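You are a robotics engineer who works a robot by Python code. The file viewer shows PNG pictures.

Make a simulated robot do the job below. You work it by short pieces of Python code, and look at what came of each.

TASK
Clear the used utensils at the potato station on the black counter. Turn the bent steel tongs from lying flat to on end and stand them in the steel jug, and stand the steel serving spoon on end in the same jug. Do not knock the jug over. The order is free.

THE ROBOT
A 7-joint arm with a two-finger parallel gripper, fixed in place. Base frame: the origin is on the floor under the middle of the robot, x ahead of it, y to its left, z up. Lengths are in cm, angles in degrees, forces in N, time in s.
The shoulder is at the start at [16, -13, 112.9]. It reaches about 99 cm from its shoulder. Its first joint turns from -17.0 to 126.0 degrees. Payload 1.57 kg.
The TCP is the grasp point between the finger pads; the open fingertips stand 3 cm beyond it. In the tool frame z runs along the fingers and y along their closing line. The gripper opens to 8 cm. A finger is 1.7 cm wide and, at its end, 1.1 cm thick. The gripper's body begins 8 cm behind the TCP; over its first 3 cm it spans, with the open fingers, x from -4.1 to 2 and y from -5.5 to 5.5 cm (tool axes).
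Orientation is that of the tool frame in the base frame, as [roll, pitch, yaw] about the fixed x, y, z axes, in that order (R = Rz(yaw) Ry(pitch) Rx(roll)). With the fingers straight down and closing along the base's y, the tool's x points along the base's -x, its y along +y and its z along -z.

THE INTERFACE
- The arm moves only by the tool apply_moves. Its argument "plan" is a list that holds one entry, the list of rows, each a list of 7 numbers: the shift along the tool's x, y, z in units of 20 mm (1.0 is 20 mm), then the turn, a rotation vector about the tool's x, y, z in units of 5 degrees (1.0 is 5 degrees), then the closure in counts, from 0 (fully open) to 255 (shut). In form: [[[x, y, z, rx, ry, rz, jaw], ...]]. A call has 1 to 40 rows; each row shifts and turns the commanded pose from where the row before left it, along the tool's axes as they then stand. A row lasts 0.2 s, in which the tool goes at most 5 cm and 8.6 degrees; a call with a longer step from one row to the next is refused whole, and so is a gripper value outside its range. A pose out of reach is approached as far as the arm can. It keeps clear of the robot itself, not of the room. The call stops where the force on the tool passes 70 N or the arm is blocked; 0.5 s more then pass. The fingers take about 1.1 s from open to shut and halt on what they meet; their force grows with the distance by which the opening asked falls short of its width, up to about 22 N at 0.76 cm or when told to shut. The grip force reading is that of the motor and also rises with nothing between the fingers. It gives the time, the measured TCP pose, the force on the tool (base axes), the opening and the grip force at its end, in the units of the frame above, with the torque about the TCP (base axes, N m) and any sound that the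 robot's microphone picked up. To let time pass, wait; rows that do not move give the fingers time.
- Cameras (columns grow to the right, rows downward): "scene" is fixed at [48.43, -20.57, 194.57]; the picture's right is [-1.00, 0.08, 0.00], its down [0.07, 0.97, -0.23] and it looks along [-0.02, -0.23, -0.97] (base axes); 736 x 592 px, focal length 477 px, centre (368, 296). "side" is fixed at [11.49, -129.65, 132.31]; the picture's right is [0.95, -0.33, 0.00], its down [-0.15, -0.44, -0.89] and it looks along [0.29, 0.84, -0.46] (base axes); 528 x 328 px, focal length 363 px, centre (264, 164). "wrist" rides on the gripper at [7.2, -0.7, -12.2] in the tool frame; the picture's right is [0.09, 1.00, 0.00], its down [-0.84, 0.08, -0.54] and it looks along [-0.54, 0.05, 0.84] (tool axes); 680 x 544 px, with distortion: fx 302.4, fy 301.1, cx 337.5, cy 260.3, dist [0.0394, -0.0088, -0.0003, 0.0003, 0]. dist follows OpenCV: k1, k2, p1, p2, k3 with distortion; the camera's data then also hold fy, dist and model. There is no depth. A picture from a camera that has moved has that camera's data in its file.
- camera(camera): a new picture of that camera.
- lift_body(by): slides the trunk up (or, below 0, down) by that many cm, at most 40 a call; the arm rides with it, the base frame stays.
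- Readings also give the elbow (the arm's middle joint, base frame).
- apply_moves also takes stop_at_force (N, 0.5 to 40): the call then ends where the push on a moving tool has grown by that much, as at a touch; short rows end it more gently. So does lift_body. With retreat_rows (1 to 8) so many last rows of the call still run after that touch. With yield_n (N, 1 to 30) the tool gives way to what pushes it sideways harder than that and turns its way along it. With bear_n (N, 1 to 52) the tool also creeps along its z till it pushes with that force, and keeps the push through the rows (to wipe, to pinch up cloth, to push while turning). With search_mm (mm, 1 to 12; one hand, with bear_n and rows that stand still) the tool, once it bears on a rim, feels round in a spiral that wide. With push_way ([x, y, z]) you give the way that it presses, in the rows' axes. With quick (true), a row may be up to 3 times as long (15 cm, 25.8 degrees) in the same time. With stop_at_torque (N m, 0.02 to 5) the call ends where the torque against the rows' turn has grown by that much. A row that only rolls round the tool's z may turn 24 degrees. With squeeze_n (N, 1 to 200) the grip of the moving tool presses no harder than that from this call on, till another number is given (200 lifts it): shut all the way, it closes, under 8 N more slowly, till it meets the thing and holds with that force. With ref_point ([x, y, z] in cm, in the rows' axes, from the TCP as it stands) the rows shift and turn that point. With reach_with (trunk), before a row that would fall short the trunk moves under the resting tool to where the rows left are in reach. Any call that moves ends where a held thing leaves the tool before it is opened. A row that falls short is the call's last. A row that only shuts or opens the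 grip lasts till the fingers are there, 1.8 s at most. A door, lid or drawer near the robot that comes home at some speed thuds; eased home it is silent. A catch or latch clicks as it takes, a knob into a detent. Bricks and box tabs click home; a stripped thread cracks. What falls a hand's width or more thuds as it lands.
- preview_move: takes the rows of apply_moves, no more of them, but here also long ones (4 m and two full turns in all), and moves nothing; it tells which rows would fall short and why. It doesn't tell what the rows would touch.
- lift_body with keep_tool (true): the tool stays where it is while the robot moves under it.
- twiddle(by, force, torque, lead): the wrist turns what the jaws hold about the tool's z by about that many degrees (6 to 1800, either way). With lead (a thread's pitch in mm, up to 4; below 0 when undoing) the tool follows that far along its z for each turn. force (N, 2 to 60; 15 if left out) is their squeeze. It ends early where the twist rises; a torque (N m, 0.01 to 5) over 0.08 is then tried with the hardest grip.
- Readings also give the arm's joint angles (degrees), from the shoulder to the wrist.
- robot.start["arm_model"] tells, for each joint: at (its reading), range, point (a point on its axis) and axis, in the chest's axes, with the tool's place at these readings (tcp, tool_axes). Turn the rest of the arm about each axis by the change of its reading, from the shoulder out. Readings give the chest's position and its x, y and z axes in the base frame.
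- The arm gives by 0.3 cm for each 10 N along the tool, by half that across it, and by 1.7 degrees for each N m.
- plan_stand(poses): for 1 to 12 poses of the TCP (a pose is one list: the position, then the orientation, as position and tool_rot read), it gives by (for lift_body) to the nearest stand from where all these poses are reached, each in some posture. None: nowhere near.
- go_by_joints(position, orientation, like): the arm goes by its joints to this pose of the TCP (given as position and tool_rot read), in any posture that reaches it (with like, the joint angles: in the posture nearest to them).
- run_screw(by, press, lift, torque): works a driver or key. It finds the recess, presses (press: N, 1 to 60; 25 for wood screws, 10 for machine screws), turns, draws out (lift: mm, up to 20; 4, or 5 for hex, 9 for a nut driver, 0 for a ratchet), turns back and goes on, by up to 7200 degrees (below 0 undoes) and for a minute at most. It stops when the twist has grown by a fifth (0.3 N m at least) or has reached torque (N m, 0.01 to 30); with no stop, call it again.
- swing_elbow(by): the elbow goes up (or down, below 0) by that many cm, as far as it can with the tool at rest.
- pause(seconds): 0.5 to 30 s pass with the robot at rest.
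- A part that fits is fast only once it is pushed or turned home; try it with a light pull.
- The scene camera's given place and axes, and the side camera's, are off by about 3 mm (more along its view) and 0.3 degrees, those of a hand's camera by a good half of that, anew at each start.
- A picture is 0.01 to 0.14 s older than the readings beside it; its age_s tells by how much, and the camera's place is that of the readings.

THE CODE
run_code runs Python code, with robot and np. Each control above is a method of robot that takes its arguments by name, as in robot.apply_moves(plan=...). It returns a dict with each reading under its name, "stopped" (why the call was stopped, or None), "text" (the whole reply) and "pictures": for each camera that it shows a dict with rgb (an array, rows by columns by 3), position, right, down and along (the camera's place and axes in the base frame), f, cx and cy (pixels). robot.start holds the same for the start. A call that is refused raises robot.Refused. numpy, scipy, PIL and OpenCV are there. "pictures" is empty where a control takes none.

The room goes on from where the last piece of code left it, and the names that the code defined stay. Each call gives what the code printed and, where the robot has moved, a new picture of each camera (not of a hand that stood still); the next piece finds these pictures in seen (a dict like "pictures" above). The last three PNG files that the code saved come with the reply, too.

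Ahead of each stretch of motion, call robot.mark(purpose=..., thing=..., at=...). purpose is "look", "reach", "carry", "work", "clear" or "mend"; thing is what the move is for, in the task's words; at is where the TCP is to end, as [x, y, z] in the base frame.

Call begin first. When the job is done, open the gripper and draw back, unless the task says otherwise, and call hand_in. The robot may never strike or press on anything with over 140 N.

Request:
begin()

```text
The code runs in /workdir/runs/start0.
clock: 0.0
position: [70.98, -3.56, 110.32]
tool_rot: [180.0, 0.0, -180.0]
force: [0.4, 0.2, 0.2]
ft_torque: [-0.01, -0.01, 0.02]
opening: 8.01
grasp_force: 0.1
joint angles: [-13.2, 28.2, -4.8, 90.4, 2.5, 61.5, 7.8]
elbow: [38.08, -8.22, 146.47]
trunk travel left (down, up): [-70.4, 8.6]
chest position: [16.14, 0.09, 112.83]
chest axes: [[1.0, 0.0004, -0.0006], [-0.0004, 1.0, -0.0003], [0.0006, 0.0003, 1.0]]
at 0 s; pictures: scene, wrist, side
```

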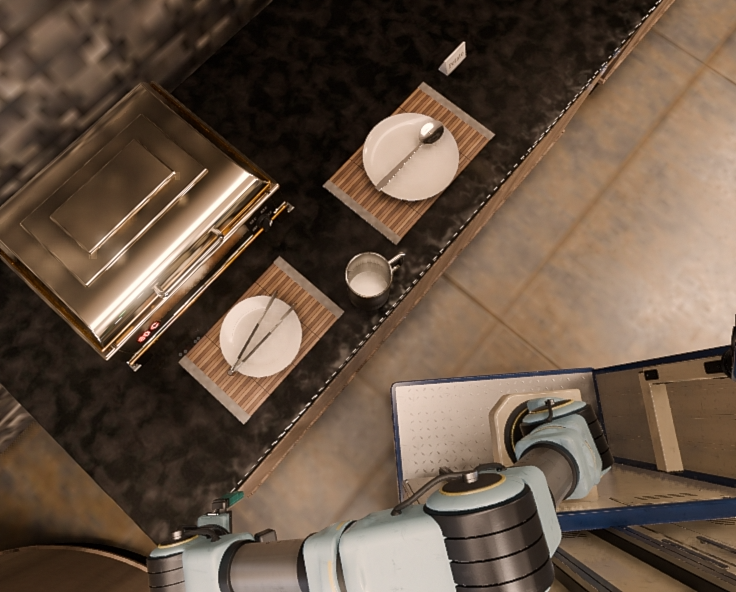

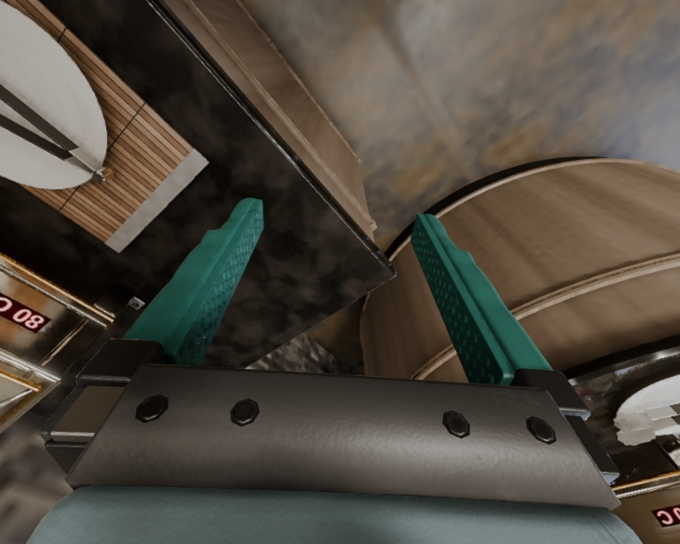

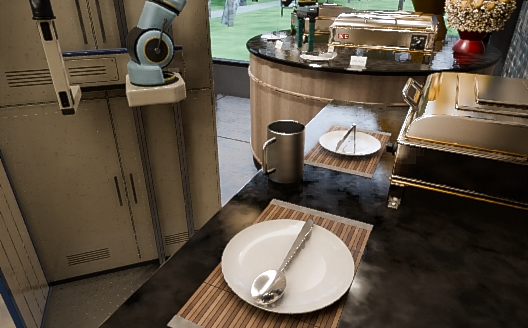

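```python
import cv2, json
from PIL import Image
st=robot.start
print(st.keys())
print(st['arm_model'])
for k,p in st['pictures'].items():
    print(k,{a:(b if a!='rgb' else b.shape) for a,b in p.items()})
def crop(p,x0,y0,x1,y1,s,name,grid=True):
    im=p['rgb'][y0:y1,x0:x1]
    im=cv2.resize(im,None,fx=s,fy=s,interpolation=cv2.INTER_CUBIC)
    im=np.ascontiguousarray(im)
    if grid:
        for x in range((x0//10+1)*10,x1,10):
            X=int((x-x0+0.5)*s); cv2.line(im,(X,0),(X,6),(0,255,0),1)
            if x%20==0: cv2.putText(im,str(x),(X-12,18),cv2.FONT_HERSHEY_SIMPLEX,0.4,(0,255,0),1)
        for y in range((y0//10+1)*10,y1,10):
            Y=int((y-y0+0.5)*s); cv2.line(im,(0,Y),(6,Y),(0,255,0),1)
            if y%20==0: cv2.putText(im,str(y),(8,Y+4),cv2.FONT_HERSHEY_SIMPLEX,0.4,(0,255,0),1)
    Image.fromarray(im).save(name)
P0=st['pictures']
crop(P0['scene'],200,240,420,400,5,'a.png')
crop(P0['scene'],340,90,480,220,7,'b.png')
crop(P0['side'],200,100,410,328,4,'c.png')
```

```text
dict_keys(['stopped', 'text', 'clock', 'position', 'tool_rot', 'force', 'ft_torque', 'opening', 'grasp_force', 'joint angles', 'elbow', 'trunk travel left (down, up)', 'chest position', 'chest axes', 'pictures', 'arm_model'])
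{'at': [-13.18, 28.2, -4.76, 90.43, 2.54, 61.47, 7.77], 'range': [[-15.0, 124.0], [-18.0, 155.0], [-147.0, 147.0], [2.0, 147.0], [-164.0, 164.0], [-115.0, 115.0], [-172.0, 172.0]], 'point': [[-0.06, -13.03, -9.96], [-0.06, -13.03, 0.04], [5.49, -11.73, 10.7], [21.86, -8.23, 33.72], [33.64, -6.45, 31.69], [54.79, -3.57, 20.11], [54.79, -3.57, 13.11]], 'axis': [[0.0006, 0.0003, -1.0], [-0.2281, 0.9736, 0.0002], [0.4596, 0.1075, 0.8816], [-0.156, 0.987, -0.039], [0.8708, 0.1188, -0.477], [-0.1352, 0.9908, -0.0001], [0.0007, 0.0, -1.0]], 'slides': [False, False, False, False, False, False, False], 'tcp': [54.8, -3.57, -2.39], 'tool_axes': [[-1.0, -0.0001, -0.0007], [-0.0001, 1.0, 0.0], [0.0007, 0.0, -1.0]]}
scene {'position': array([ 48.43, -20.57, 194.57]), 'right': array([-0.9972,  0.0752,  0.    ]), 'down': array([ 0.0732,  0.9703, -0.2304]), 'along': array([-0.0173, -0.2298, -0.9731]), 'f': 477.1, 'cx': 368.0, 'cy': 296.0, 'age_s': 0.078, 'rgb': (592, 736, 3)}
wrist {'position': array([ 63.75,  -4.24, 122.57]), 'right': array([-9.290e-02,  9.957e-01,  1.000e-04]), 'down': array([0.8368, 0.078 , 0.542 ]), 'along': array([ 0.5396,  0.0505, -0.8403]), 'f': 302.4, 'cx': 337.5, 'cy': 260.3, 'fy': 301.1, 'dist': array([ 0.0394, -0.0088, -0.0003,  0.0003,  0.    ]), 'model': 'radial', 'age_s': 0.019, 'rgb': (544, 680, 3)}
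side {'position': array([  11.49, -129.65,  132.31]), 'right': array([ 0.9452, -0.3265,  0.    ]), 'down': array([-0.1515, -0.4386, -0.8858]), 'along': array([ 0.2892,  0.8373, -0.4641]), 'f': 363.3, 'cx': 264.0, 'cy': 164.0, 'age_s': 0.09, 'rgb': (328, 528, 3)}
at 0 s; pictures: a.png, b.png, c.png
```

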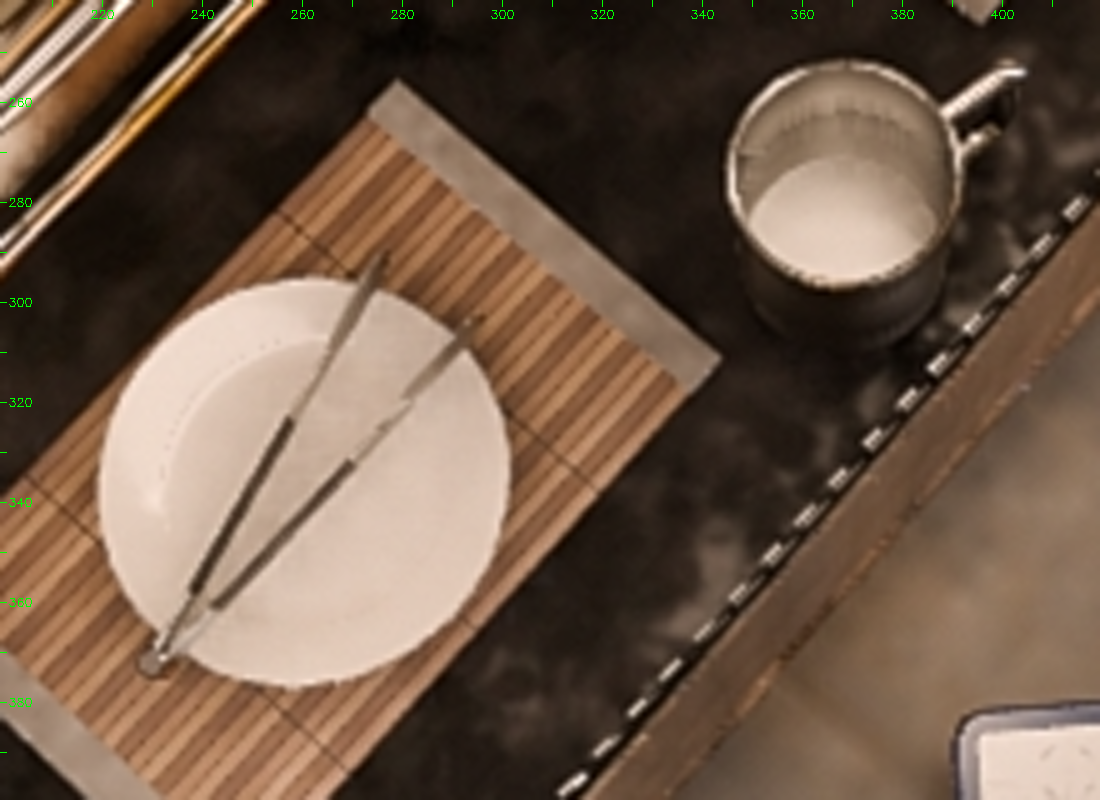

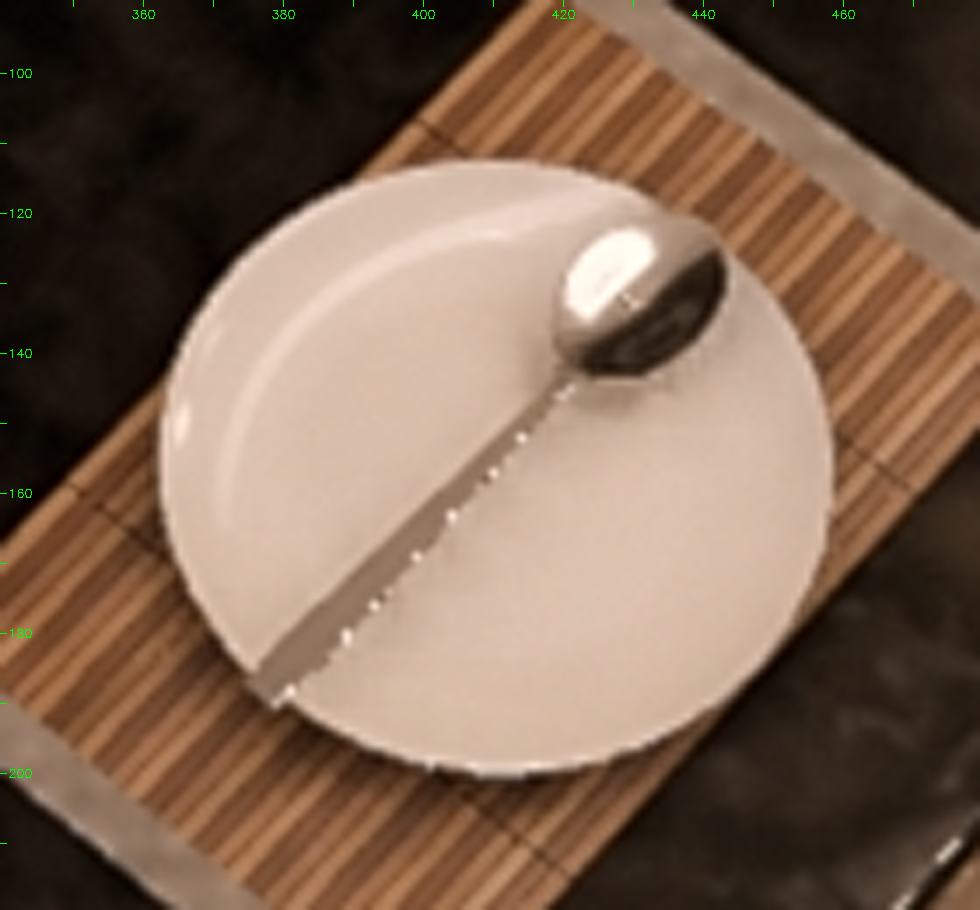

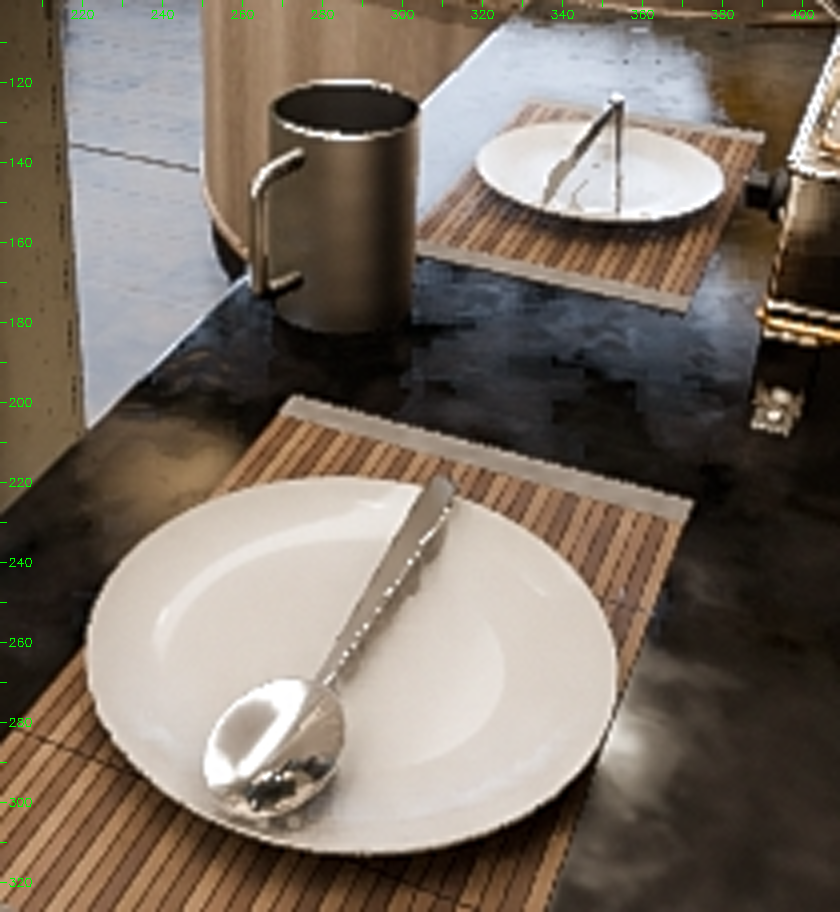

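```python
from scipy.spatial.transform import Rotation as Rot
np.set_printoptions(precision=2,suppress=True)
def ray(p,u,v):
    if 'dist' in p:
        K=np.array([[p['f'],0,p['cx']],[0,p['fy'],p['cy']],[0,0,1]])
        x,y=cv2.undistortPoints(np.array([[[u,v]]],float),K,np.array(p['dist']))[0,0]
    else:
        x,y=(u-p['cx'])/p['f'],(v-p['cy'])/p['f']
    d=x*np.array(p['right'])+y*np.array(p['down'])+np.array(p['along'])
    return np.array(p['position']),d/np.linalg.norm(d)
def proj(p,X):
    X=np.atleast_2d(X)-np.array(p['position'])
    c=np.stack([X@p['right'],X@p['down'],X@p['along']],1)
    if 'dist' in p:
        K=np.array([[p['f'],0,p['cx']],[0,p['fy'],p['cy']],[0,0,1]])
        return cv2.projectPoints(c,np.zeros(3),np.zeros(3),K,np.array(p['dist']))[0][:,0]
    return c[:,:2]/c[:,2:]*p['f']+[p['cx'],p['cy']]
def tri(*obs):
    A=np.zeros((3,3));b=np.zeros(3);rs=[]
    for p,u,v in obs:
        o,d=ray(p,u,v);M=np.eye(3)-np.outer(d,d);A+=M;b+=M@o;rs.append((o,M))
    X=np.linalg.solve(A,b)
    return X,[round(float(np.linalg.norm(M@(X-o))),2) for o,M in rs]
def onz(p,u,v,z):
    o,d=ray(p,u,v);return o+d*(z-o[2])/d[2]
S,W,D=P0['scene'],P0['wrist'],P0['side']
def c2(x0,y0,s,X,Y): return (x0+X/s-0.5,y0+Y/s-0.5)
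a=lambda X,Y:(S,)+c2(200,240,5,X,Y)
b=lambda X,Y:(S,)+c2(340,90,7,X,Y)
c=lambda X,Y:(D,)+c2(200,100,4,X,Y)
print('mat1 corner',tri(a(398,78),c(686,311)))
print('mat2 corner',tri((S,396,244),c(296,396)))
print('mat2 corner',tri((S,323,185.5),c(693,502)))
print('jug rim c',tri(a(845,175),c(346,108)))
print('tongs hinge',tri(a(152,664),c(617,101),(W,99,175)))
print('tongs tip R',tri(a(481,316),c(547,203)))
print('tongs tip L',tri(a(387,254),c(619,214)))
print('spoon end',tri(b(263,693),c(446,480)))
print('spoon neck',tri(b(568,372),c(325,686)))
print('spoon tip',tri(b(712,232),c(240,812)))
print('plate1 c',tri(a(305,482),c(600,172)))
crop(W,0,60,220,270,5,'a.png')
crop(D,300,110,400,180,10,'b.png')
crop(D,250,110,320,190,11,'c.png')
```

```text
mat1 corner (array([ 67.04, -58.47,  83.58]), [0.31, 0.31])
mat2 corner (array([ 38.43, -59.37,  83.32]), [0.18, 0.18])
mat2 corner (array([ 55.5 , -76.34,  83.22]), [0.2, 0.2])
jug rim c (array([ 45.98, -48.15,  97.09]), [0.27, 0.27])
tongs hinge (array([ 77.91, -30.82,  87.03]), [0.63, 0.14, 0.51])
tongs tip R (array([ 63.15, -45.66,  86.47]), [0.23, 0.23])
tongs tip L (array([ 67.33, -48.91,  86.43]), [0.32, 0.32])
spoon end (array([ 41.93, -73.22,  85.79]), [0.3, 0.3])
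spoon neck (array([ 30.09, -85.13,  85.71]), [0.08, 0.08])
spoon tip (array([ 24.29, -90.45,  85.68]), [0.03, 0.03])
plate1 c (array([ 71.87, -38.8 ,  84.76]), [0.2, 0.2])
at 0 s; pictures: a.png, b.png, c.png
```

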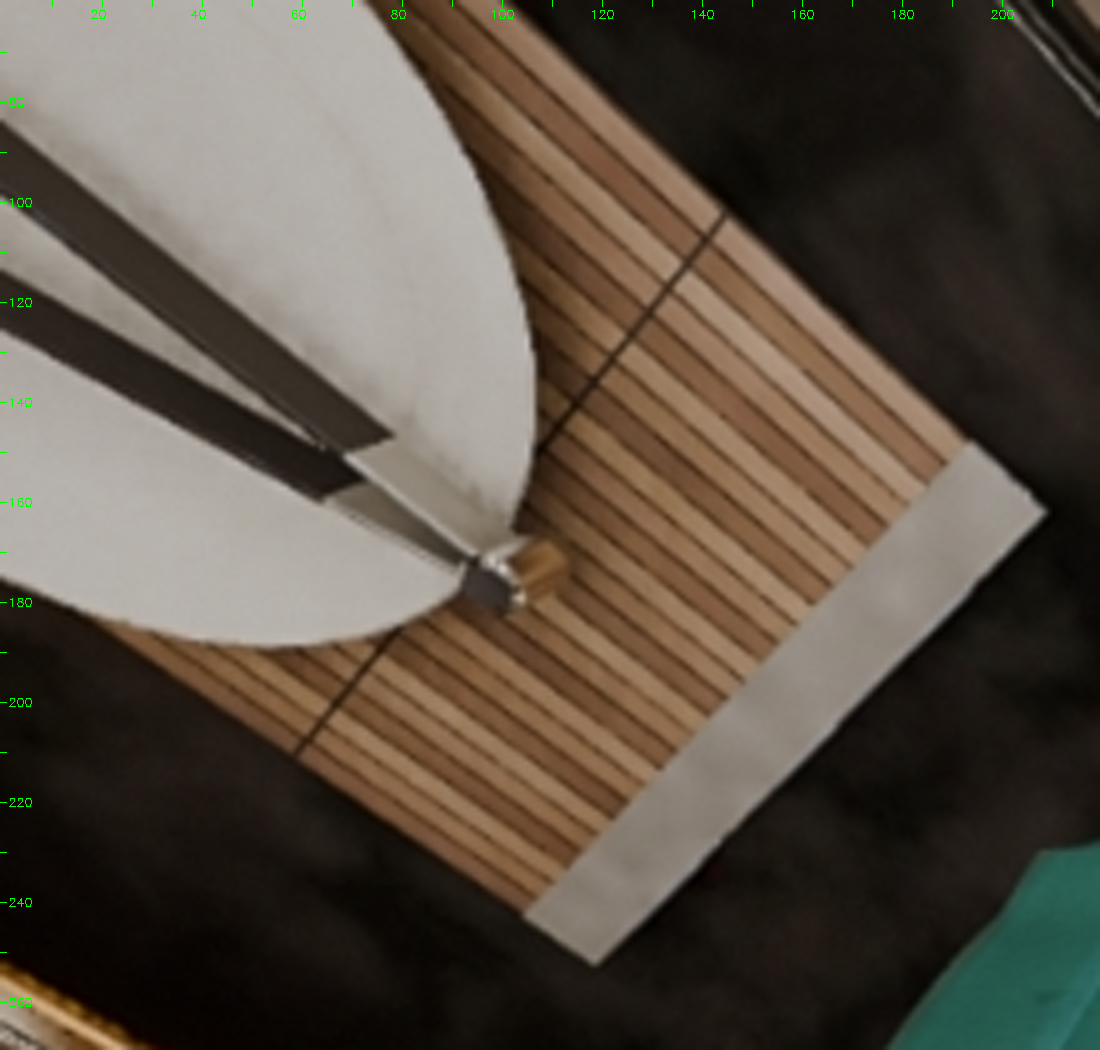

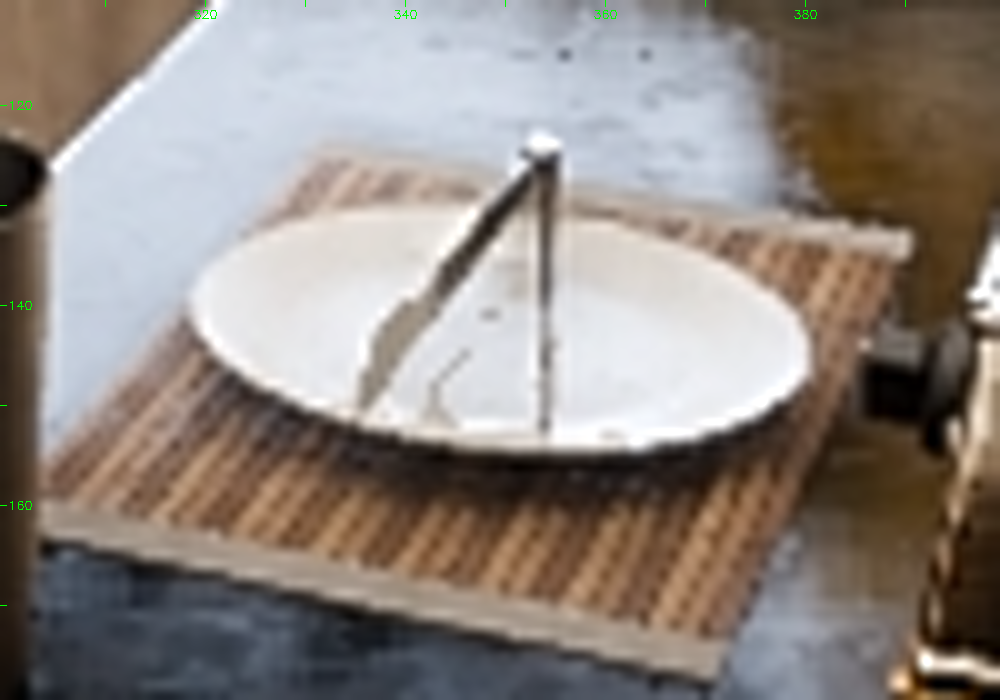

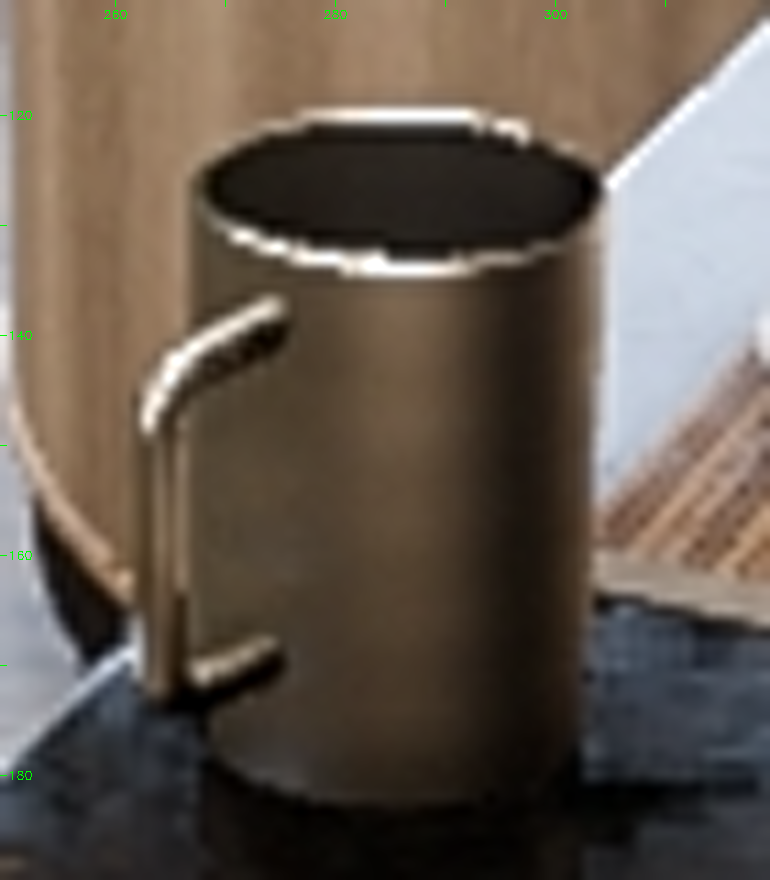

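```python
from scipy.optimize import least_squares
w=lambda X,Y:(W,)+c2(0,60,5,X,Y)
d1=lambda X,Y:(D,)+c2(300,110,10,X,Y)
d2=lambda X,Y:(D,)+c2(250,110,11,X,Y)
def fitcirc(obs,x0):
    def f(x): return [np.linalg.norm(onz(p,u,v,x[2])[:2]-x[:2])-x[3] for p,u,v in obs]
    r=least_squares(f,x0);return r.x,np.abs(r.fun).max()
def fitz(obs,z):
    pts=np.array([onz(p,u,v,z)[:2] for p,u,v in obs])
    r=least_squares(lambda x:np.linalg.norm(pts-x[:2],axis=1)-x[2],[*pts.mean(0),5]);return r.x,np.abs(r.fun).max()
jS=[a(727,178),a(845,60),a(963,170),a(845,291),a(760,95),a(928,92),a(762,258),a(928,256)]
jD=[d2(192,186),d2(400,106),d2(610,188),d2(410,278),d2(240,243),d2(520,126),d2(300,116),d2(540,250)]
print('jug',fitcirc(jS+jD,[46,-48,97,5]))
for z in (96.5,97,97.5): print(z,fitz(jS,z),fitz(jD,z))
print('jug base',fitz([d2(205,735),d2(280,790),d2(400,810),d2(510,793),d2(580,745)],83))
pS=[a(99,480),a(312,277),a(511,470),a(300,688),a(160,340),a(455,335),a(450,625),a(150,625)]
pD=[d1(188,300),d1(420,205),d1(812,355),d1(570,452),d1(360,420),d1(700,255),d1(250,235),d1(740,425)]
pW=[w(362,0),w(480,170),w(538,390),w(515,520),w(420,615),w(270,648),w(0,578)]
print('plate1',fitcirc(pS+pD+pW,[72,-39,85,10]),fitcirc(pS+pD,[72,-39,85,10]),fitcirc(pW+pD,[72,-39,85,10]))
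for z in (84.8,85.2,85.6): print(z,fitz(pS,z),fitz(pD,z),fitz(pW,z))
qS=[b(160,460),b(490,157),b(835,470),b(500,777),b(250,250),b(745,680),b(250,675),b(770,300)]
qD=[c(87,655),c(330,477),c(618,680),c(365,853),c(160,530),c(540,545),c(550,795),c(170,785)]
print('plate2',fitcirc(qS+qD,[33,-80,85,12]))
print('mat corners',tri((S,244,424),w(1047,512),d1(322,143)),tri((S,178,361.5),w(596,966),d1(910,232)))
print('hinge top',tri(a(152,664),w(488,588),d1(540,145)),tri(w(488,588),d1(540,145)))
print('sleeve R',tri(a(216,607),w(345,456)),'sleeve L',tri(a(195,592),w(325,500)))
```

```text
jug (array([ 45.95, -48.2 ,  97.1 ,   5.1 ]), np.float64(0.4304770781009877))
96.5 (array([ 46.23, -48.48,   5.08]), np.float64(0.054520681106884794)) (array([ 46.21, -46.68,   5.22]), np.float64(0.38330437302459774))
97 (array([ 46.24, -48.34,   5.06]), np.float64(0.054242712909101876)) (array([ 45.73, -47.84,   5.15]), np.float64(0.37795245478298334))
97.5 (array([ 46.25, -48.19,   5.03]), np.float64(0.05396474474651569)) (array([ 45.24, -49.  ,   5.08]), np.float64(0.3726005364848337))
jug base (array([ 45.78, -48.33,   4.89]), np.float64(0.01673550525104872))
plate1 (array([ 71.49, -38.93,  85.21,   9.48]), np.float64(0.5570225640940567)) (array([ 71.71, -38.86,  85.16,   9.56]), np.float64(0.4421655349091793)) (array([ 71.15, -38.96,  85.27,   9.5 ]), np.float64(0.33178713679686744))
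84.8 (array([ 72.04, -39.05,   9.6 ]), np.float64(0.10999121519369659)) (array([ 71.88, -38.08,   9.61]), np.float64(0.26272049860474667)) (array([ 71.05, -39.41,   9.68]), np.float64(0.101826956420771))
85.2 (array([ 71.96, -38.99,   9.57]), np.float64(0.1095904090965707)) (array([ 71.37, -38.85,   9.53]), np.float64(0.26050858096691876)) (array([ 70.97, -39.03,   9.57]), np.float64(0.1007485665704948))
85.6 (array([ 71.87, -38.92,   9.53]), np.float64(0.1091896029995727)) (array([ 70.87, -39.62,   9.45]), np.float64(0.2582966635975943)) (array([ 70.89, -38.66,   9.47]), np.float64(0.0996701768187922))
plate2 (array([ 32.81, -82.  ,  85.2 ,  12.22]), np.float64(0.5019145113213277))
mat corners (array([ 76.03, -19.41,  83.4 ]), [0.48, 0.38, 0.11]) (array([ 90.83, -34.38,  83.73]), [0.59, 0.38, 0.26])
hinge top (array([ 77.9 , -30.79,  87.35]), [0.56, 0.36, 0.23]) (array([ 77.56, -30.87,  87.33]), [0.03, 0.03])
sleeve R (array([ 75.29, -33.18,  87.04]), [0.38, 0.38]) sleeve L (array([ 76.26, -33.92,  87.1 ]), [0.33, 0.33])
at 0 s; pictures: none, as the robot has not moved
```

```python
from scipy.spatial.transform import Slerp
from scipy.interpolate import PchipInterpolator, CubicSpline
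AM=st['arm_model'];CH=np.array(st['chest position'])
def fk(q,pts=False):
    R=np.eye(3);t=np.zeros(3);P=[]
    for i in range(7):
        p=np.array(AM['point'][i]);Ri=Rot.from_rotvec(np.array(AM['axis'][i])*np.radians(q[i]-AM['at'][i])).as_matrix()
        P.append(R@p+t+CH)
        t=R@(p-Ri@p)+t;R=R@Ri
    out=(R@np.array(AM['tcp'])+t+CH,R@np.array(AM['tool_axes']).T)
    return out+(np.array(P),) if pts else out
LO,HI=np.array(AM['range']).T
def ik(p,R,q0):
    def f(q):
        pp,RR=fk(q);return np.r_[pp-p,Rot.from_matrix(RR@R.T).as_rotvec()*40,0.003*(q-q0)]
    r=least_squares(f,np.clip(q0,LO+.01,HI-.01),bounds=(LO,HI));return r.x,np.linalg.norm(r.fun[:6])
def Rtool(az,el):
    # tool x has azimuth az when fingers are straight down; el>0 tips the fingers toward az, el<0 away from it
    u=np.array([np.cos(np.radians(az)),np.sin(np.radians(az)),0]);t=np.radians(el);up=np.array([0,0,1.])
    z=-np.cos(t)*up+np.sin(t)*u;x=np.cos(t)*u+np.sin(t)*up
    return np.stack([x,np.cross(z,x),z],1)
def rpy(R): return Rot.from_matrix(R).as_euler('xyz',degrees=True)
def pose(r): return np.array(r['position'],float),Rot.from_euler('xyz',r['tool_rot'],degrees=True).as_matrix()
def rows_from(p,R,seq):
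    rows=[]
    for p2,R2,j in seq:
        d=R.T@(p2-p)/2;rv=np.degrees(Rot.from_matrix(R.T@R2).as_rotvec())/5
        rows.append([*map(float,d),*map(float,rv),float(j)]);p,R=p2,R2
    return rows
h=onz(*a(152,664),87.3);tR=onz(*a(481,316),86.4);tL=onz(*a(387,254),86.4)
u=(tR+tL)/2-h;print(h,tR,tL,np.linalg.norm(u),np.degrees(np.arctan2(u[1],u[0])))
e=onz(*b(263,693),85.7);n=onz(*b(568,372),85.7);u=n-e;print(e,n,np.degrees(np.arctan2(u[1],u[0])))
q0=np.array(AM['at'])
for th in (30,40):
    print('theta',th)
    q1,er=ik(np.array([75.5,-33.5,88]),Rtool(-127.5,th),q0);print(' tongs',q1,er)
    q3,er=ik(np.array([39.5,-75.5,87.5]),Rtool(-135,th),q1);print(' spoon',q3,er)
    for az in (-130,-150,-170,-190,-210):
        q2,er=ik(np.array([45,-48,117]),Rtool(az,th-90),q1);q4,er2=ik(np.array([45,-48,101.5]),Rtool(az,th-90),q2);print('  jug',az,q2,round(er,2),q4,round(er2,2))
# chafing dish corner heights
print('dish handle',onz(S,133,367,92),onz(S,290,207,92),onz(S,107,360,102),onz(S,280,185,102))
crop(W,200,170,480,300,4,'a.png')
```

```text
[ 78.49 -30.81  87.3 ] [ 63.37 -45.78  86.4 ] [ 67.63 -49.08  86.4 ] 21.118532298060988 -128.0142824459463
[ 42.2 -73.4  85.7] [ 30.16 -85.16  85.7 ] -135.65129596003945
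theta 30
 tongs [  6.45  63.08  -6.67  67.76 -22.57  65.63 -50.34] 0.0020126225791622376
 spoon [ 52.44  58.66 -12.64  80.15 -30.41  38.5  -79.92] 0.0011969426397414808
  jug -130 [  68.3    27.28   -4.66  100.29   48.69   94.63 -138.72] 0.0 [  68.78   41.67   -4.08  104.95   49.95   82.16 -153.13] 0.0
  jug -150 [  60.2    20.68  -17.88  112.46   61.71   85.03 -136.4 ] 0.0 [  62.61   37.33  -15.35  117.25   68.35   77.11 -156.23] 0.0
  jug -170 [  49.5    13.6   -29.56  124.4    74.39   72.31 -133.32] 0.0 [  54.39   33.98  -25.25  129.56   88.16   73.39 -159.06] 0.0
  jug -190 [  37.51    5.22  -36.97  134.99   88.92   53.78 -131.19] 0.01 [  44.55   31.37  -32.25  140.77  110.66   69.95 -160.87] 0.0
  jug -210 [  37.27   -2.63  -26.66  142.7   115.75   31.63 -139.23] 0.01 [  37.88   28.34  -30.01  147.    136.76   62.17 -161.81] 1.26
theta 40
 tongs [  2.46  67.82 -10.57  61.85 -25.49  73.68 -48.48] 0.0026017159071374477
 spoon [ 44.59  61.45 -20.69  81.49 -36.55  37.8  -69.66] 0.0013112336438848456
  jug -130 [  59.75   24.01  -12.91  100.5    45.07   90.45 -137.14] 0.0 [  61.13   37.59  -11.28  107.13   48.97   76.77 -151.94] 0.0
  jug -150 [  52.2    17.94  -23.99  111.25   55.76   79.88 -130.95] 0.0 [  55.61   33.64  -20.62  118.05   65.43   70.48 -151.5 ] 0.0
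  jug -170 [  42.54   10.95  -33.29  121.71   65.14   65.55 -123.53] 0.0 [  48.28   30.01  -28.72  128.94   83.38   64.06 -151.33] 0.0
  jug -190 [  32.44    2.76  -38.05  130.8    73.83   45.48 -114.98] 0.01 [  38.69   26.82  -35.28  138.71  104.31   57.12 -151.4 ] 0.0
  jug -210 [  27.27   -4.3   -33.41  137.22   86.53   21.31 -108.94] 0.01 [  26.26   24.58  -40.16  145.87  129.86   49.32 -151.86] 0.0
dish handle [ 97.79 -33.04  92.  ] [ 62.99 -67.23  92.  ] [ 98.04 -33.55 102.  ] [ 63.49 -67.83 102.  ]
at 0 s; pictures: a.png
```

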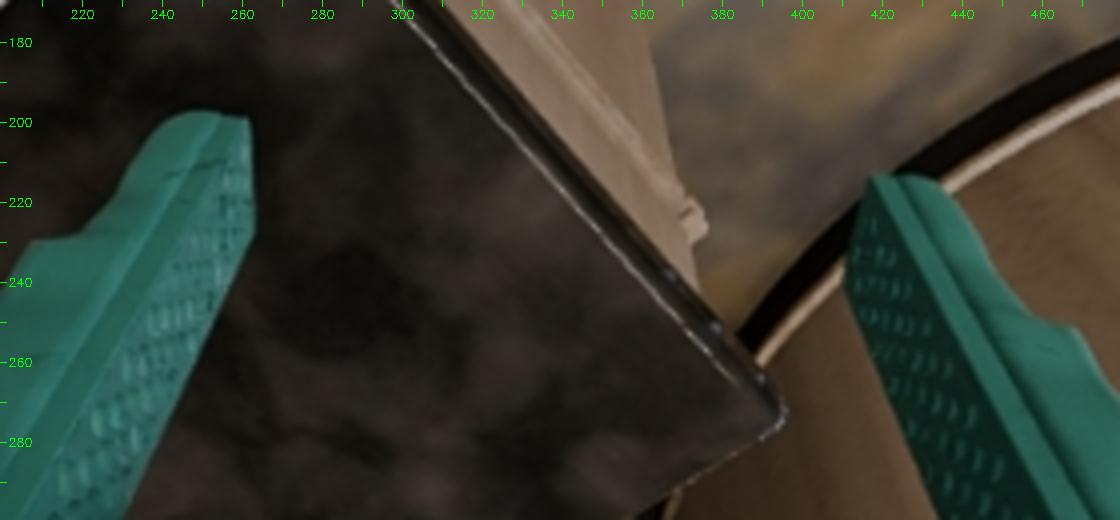

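```python
from scipy.spatial.transform import RotationSpline
def jaw(cm): return float(np.clip(255*(1-cm/8),0,255))
def path(wps,vs=4.0,va=7.5,ramp=3):
    # wps: (p,R,jaw) list; smooth path with eased ends
    P=np.array([x[0] for x in wps]);Rs=Rot.from_matrix([x[1] for x in wps]);J=np.array([x[2] for x in wps],float)
    L=[max(np.linalg.norm(P[i+1]-P[i])/vs,np.degrees((Rs[i].inv()*Rs[i+1]).magnitude())/va,0.3) for i in range(len(P)-1)]
    s=np.r_[0,np.cumsum(L)]
    fp=PchipInterpolator(s,P);rv=(Rs[0].inv()*Rs).as_rotvec();fr0=PchipInterpolator(s,rv);fr=lambda t:Rs[0]*Rot.from_rotvec(fr0(t))
    ss=np.linspace(0,s[-1],600);pp=fp(ss);rr=fr(ss)
    m=np.r_[0,np.cumsum(np.maximum(np.linalg.norm(np.diff(pp,axis=0),axis=1)/vs,np.degrees((rr[:-1].inv()*rr[1:]).magnitude())/va)+1e-9)]
    N=1
    while True:
        wt=np.array([min(1,(i+1)/(ramp+.5),(N-i)/(ramp+.5)) for i in range(N)])
        if wt.sum()>=m[-1]:break
        N+=1
    t=np.interp(np.cumsum(wt)/wt.sum()*m[-1],m,ss)
    return [(fp(x),fr(x).as_matrix(),np.interp(x,s,J)) for x in t]
cur=dict(r=st,j=0.)
def show(r):
    for k in ('stopped','clock','position','tool_rot','force','ft_torque','opening','grasp_force','joint angles','elbow','chest position'): print(k,r.get(k),end='; ')
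    print([ (k,r[k]) for k in r if 'sound' in k])
def mkrows(wps,**k):
    p,R=pose(cur['r']);return rows_from(p,R,path([(p,R,cur['j'])]+wps,**k))
def run(rows,**k):
    r=robot.apply_moves(plan=[rows],**k);cur['r']=r;cur['j']=rows[-1][6];print(r['text']);return r
UP=np.array([0,0,1.])
def uv(az): return np.array([np.cos(np.radians(az)),np.sin(np.radians(az)),0])
azT=-128.;RT=Rtool(azT,40)
gT=np.array([77.55,-30.85,86.3])+4.5*uv(azT)
tcpT=gT-1.9*RT[:,2]
pre=tcpT+5.5*UP-2.5*uv(azT)
rows=mkrows([(pre,RT,jaw(4.6))])
pv=robot.preview_move(plan=[rows]);print(len(rows),pv['text'])
```

```text
12 every row is in reach
at 0 s; pictures: scene, wrist, side
```

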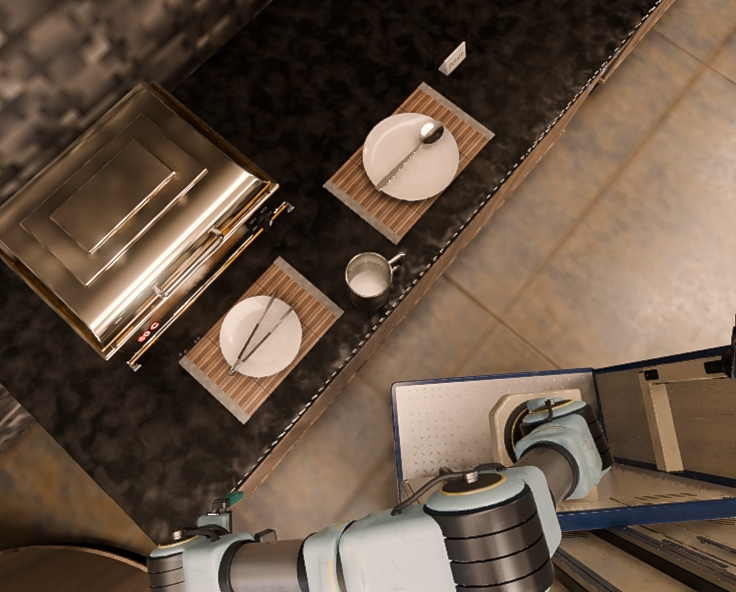

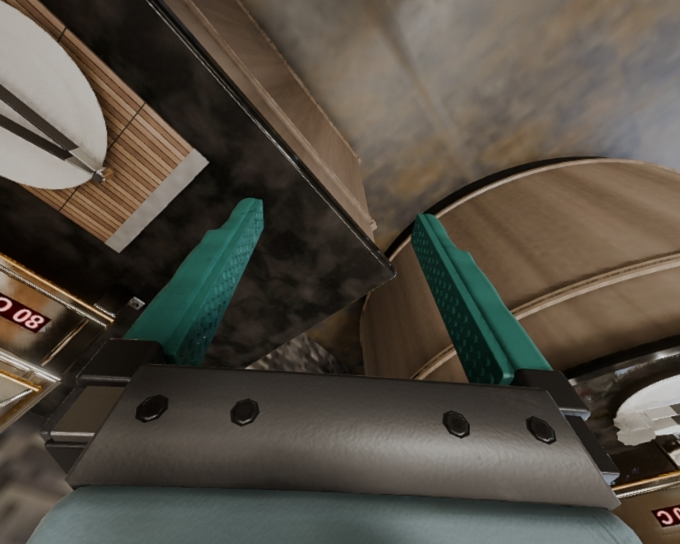

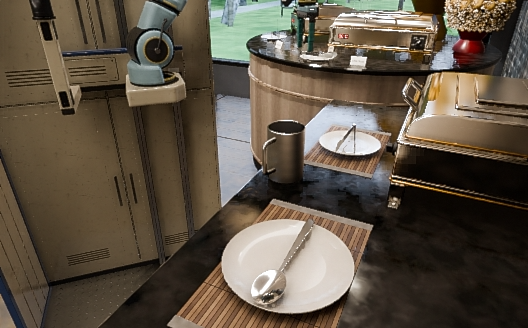

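```python
robot.mark(purpose='reach',thing='bent steel tongs',at=[float(x) for x in tcpT])
r=run(rows);print(pre,rpy(RT))
```

```text
clock: 3.5
position: [76.92, -31.51, 93.38]
tool_rot: [-179.6, -39.9, -128.3]
force: [-0.7, 0.0, 0.0]
ft_torque: [0.05, 0.0, 0.03]
opening: 4.61
grasp_force: 0.2
joint angles: [5.8, 64.3, 0.0, 58.5, -33.3, 82.6, -45.5]
elbow: [53.87, -17.01, 126.74]
joints allow a turn about the tool's z of: [240.0, -130.0]
trunk travel left (down, up): [-70.4, 8.6]
chest position: [16.16, 0.06, 112.81]
chest axes: [[1.0, 0.0, -0.0007], [0.0, 1.0, -0.0001], [0.0007, 0.0001, 1.0]]
[ 77.07 -31.46  93.26] [ 180.  -40. -128.]
at 4 s; pictures: scene, wrist, side
```

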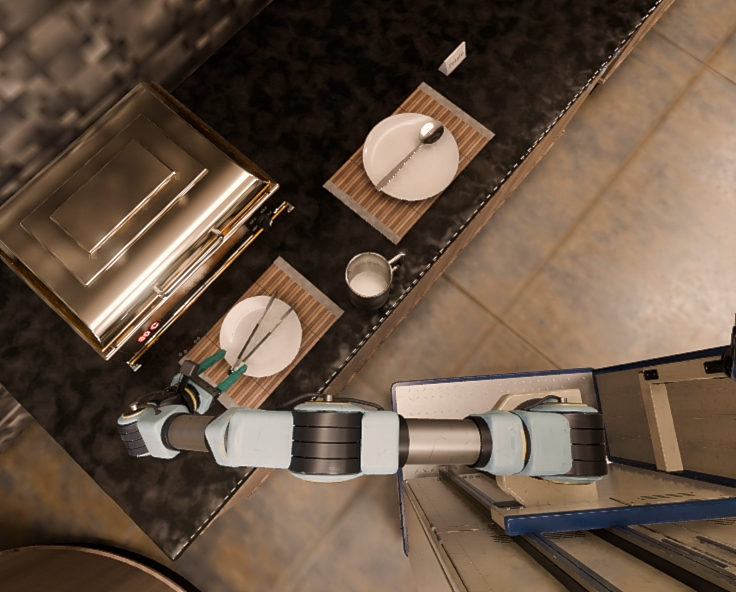

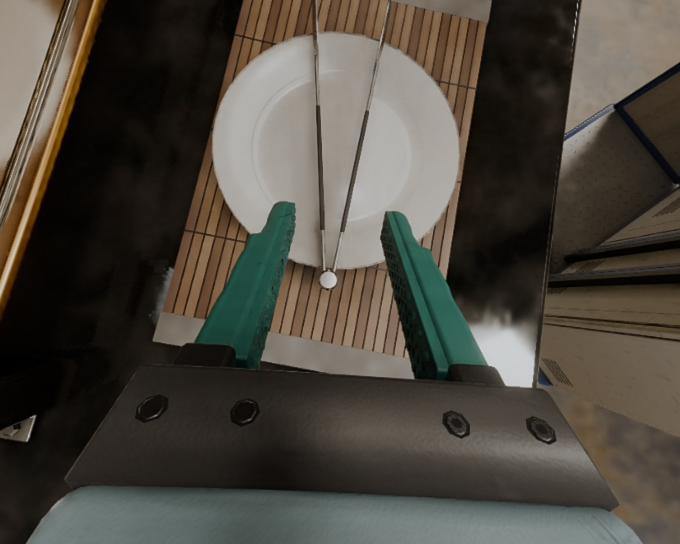

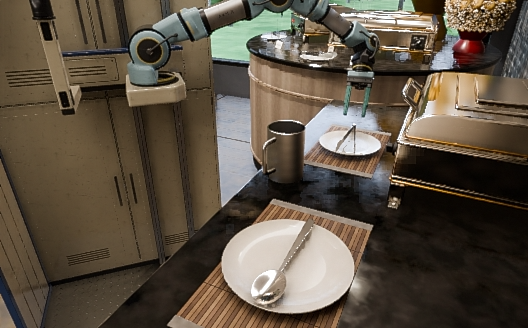

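```python
P1=dict(seen);W1=P1['wrist']
crop(W1,260,170,420,300,7,'a.png')
crop(W1,200,0,470,180,4,'b.png')
crop(P1['scene'],170,320,270,420,9,'c.png')
print('hinge top',tri(w(488,588),(W1,328.3,280)),tri(w(488,588),(W1,328.3,280),d1(540,145)))
print('sleeve R',tri(w(345,456),(W1,342.3,231.5)),'L',tri(w(325,500),(W1,322.7,229.5)))
print('mat',tri(w(596,966),(W1,153,343)))
p,R=pose(cur['r'])
for sy in (-1,1):
    print([proj(W1,p+R@np.array([sx*.85,sy*2.305,3]))[0] for sx in (1,-1)], proj(P1['scene'],p+R@np.array([0,sy*2.7,3])),proj(P1['side'],p+R@np.array([0,sy*2.7,3])))
```

```text
hinge top (array([ 77.67, -30.81,  87.27]), [0.14, 0.14]) (array([ 77.66, -30.8 ,  87.3 ]), [0.14, 0.15, 0.02])
sleeve R (array([ 74.99, -33.07,  87.  ]), [0.12, 0.12]) L (array([ 76.05, -33.94,  86.94]), [0.11, 0.11])
mat (array([ 90.58, -34.24,  83.76]), [0.2, 0.2])
[array([296.04, 203.59]), array([295.59, 231.69])] [[227.68 352.68]] [[361.86 117.16]]
[array([381.07, 210.67]), array([376.06, 238.01])] [[247.62 366.63]] [[345.04 115.37]]
at 4 s; pictures: a.png, b.png, c.png
```

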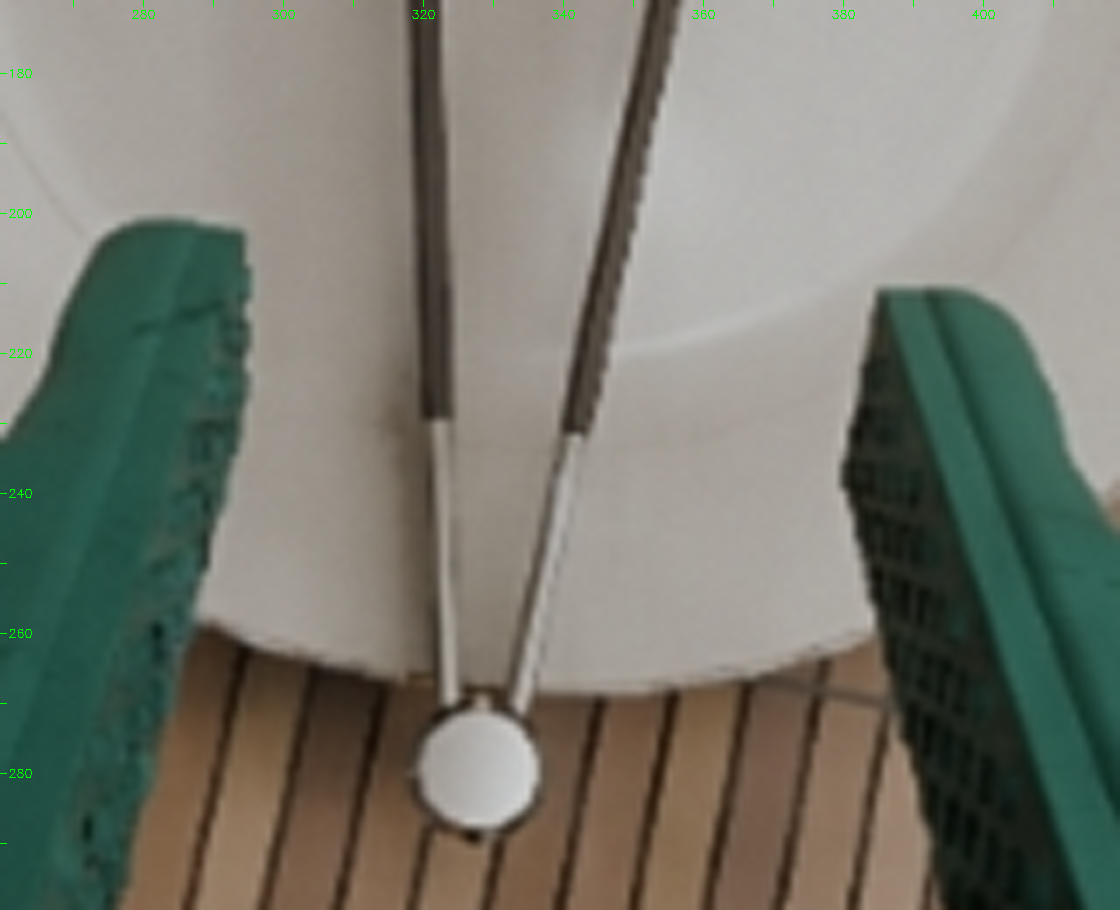

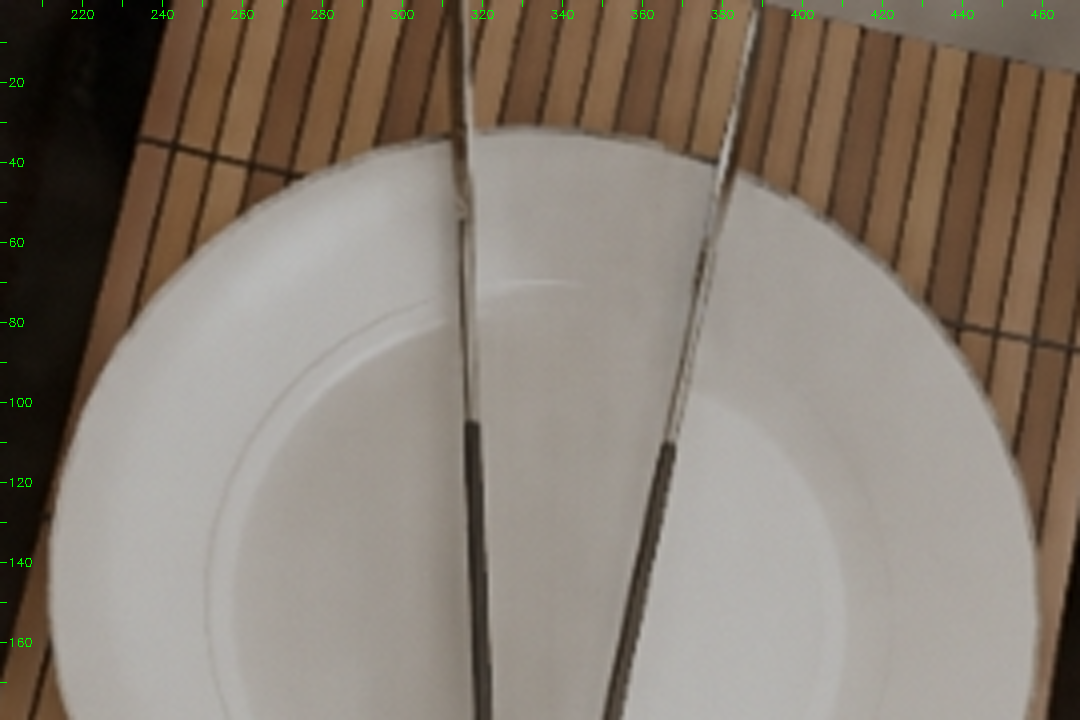

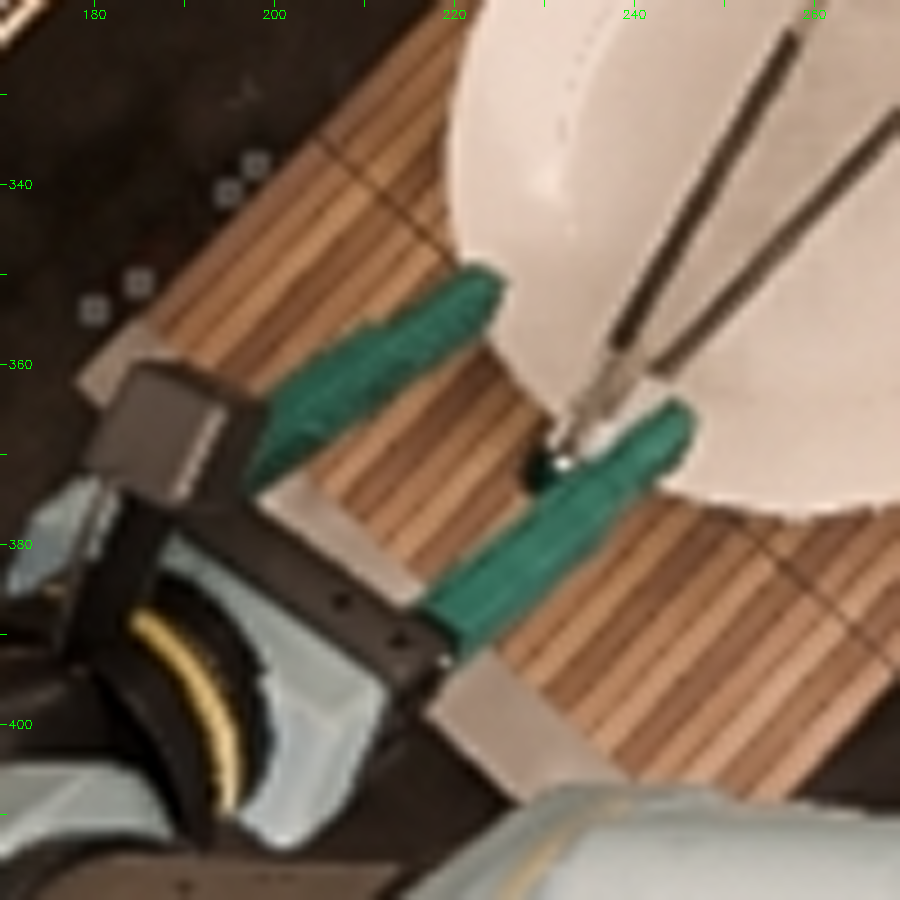

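```python
h=onz(W1,328.3,280,87.27)
m1=(onz(W1,341.5,231.3,87)+onz(W1,322,229,87))/2
m2=(onz(W1,317.5,104.8,87)+onz(W1,366.7,110.2,87))/2
m3=(onz(W1,315.5,0,87)+onz(W1,388,5,87))/2
for m in (m1,m2,m3):
    u=m-h;print(m,np.linalg.norm(u),np.degrees(np.arctan2(u[1],u[0])))
print(h)
print(tri((W1,317.5,104.8),a(291,420)),tri((W1,366.7,110.2),a(353,463),d1(445,275)))
w1=lambda X,Y:(W1,)+c2(200,0,4,X,Y)
pW1=[w1(48,570),w1(520,127),w1(1040,640),w1(200,245),w1(900,275),(W1,340,268.5)]
print(fitcirc(pW+pW1,[72,-39,85,10]),fitz([w1(207,620),w1(400,308),w1(270,420),(W1,335,232.5)],84))
print('arm bottom',tri(w(395,437),(W1,343,231.5)))
```

```text
[ 75.65 -33.48  87.  ] 3.4918752187407027 -128.01608432884066
[ 69.95 -40.56  87.  ] 12.572983737246448 -128.59276416058256
[ 64.68 -47.01  87.  ] 20.905473388691167 -128.86043043078362
[ 77.79 -30.74  87.27]
(array([ 71.82, -41.11,  88.19]), [0.1, 0.1]) (array([ 69.06, -39.23,  87.38]), [0.27, 0.25, 0.17])
(array([ 71.04, -39.2 ,  85.02,   9.63]), np.float64(0.16323951635642153)) (array([ 70.95, -39.28,   6.96]), np.float64(0.0825325047203549))
arm bottom (array([ 74.8 , -33.17,  85.46]), [0.04, 0.04])
at 4 s; pictures: none, as the robot has not moved
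```

```python
azT=-128.7;RT=Rtool(azT,40)
hT=np.array([77.72,-30.76,86.2]);gT=hT+4.5*uv(azT);tcpT=gT-1.9*RT[:,2]
robot.mark(purpose='reach',thing='bent steel tongs',at=[float(x) for x in tcpT])
rows=mkrows([(tcpT,RT,jaw(4.0))],vs=2.2,ramp=2)
rows+=[[0,0,0,0,0,0,255.]]
r=run(rows);print(tcpT,len(rows))
```

```text
clock: 5.8
position: [75.65, -33.09, 87.56]
tool_rot: [179.5, -40.0, -128.4]
force: [-0.1, 0.3, 0.0]
ft_torque: [0.0, 0.02, 0.01]
opening: 0.68
grasp_force: 21.9
joint angles: [7.1, 68.5, -0.5, 59.9, -33.6, 77.8, -43.8]
elbow: [54.65, -17.88, 123.95]
joints allow a turn about the tool's z of: [240.0, -140.0]
trunk travel left (down, up): [-70.4, 8.6]
chest position: [16.16, 0.05, 112.81]
chest axes: [[1.0, 0.0, -0.0007], [0.0, 1.0, 0.0], [0.0007, 0.0, 1.0]]
heard: thud
[ 75.67 -33.32  87.66] 6
at 6 s; pictures: scene, wrist, side
```

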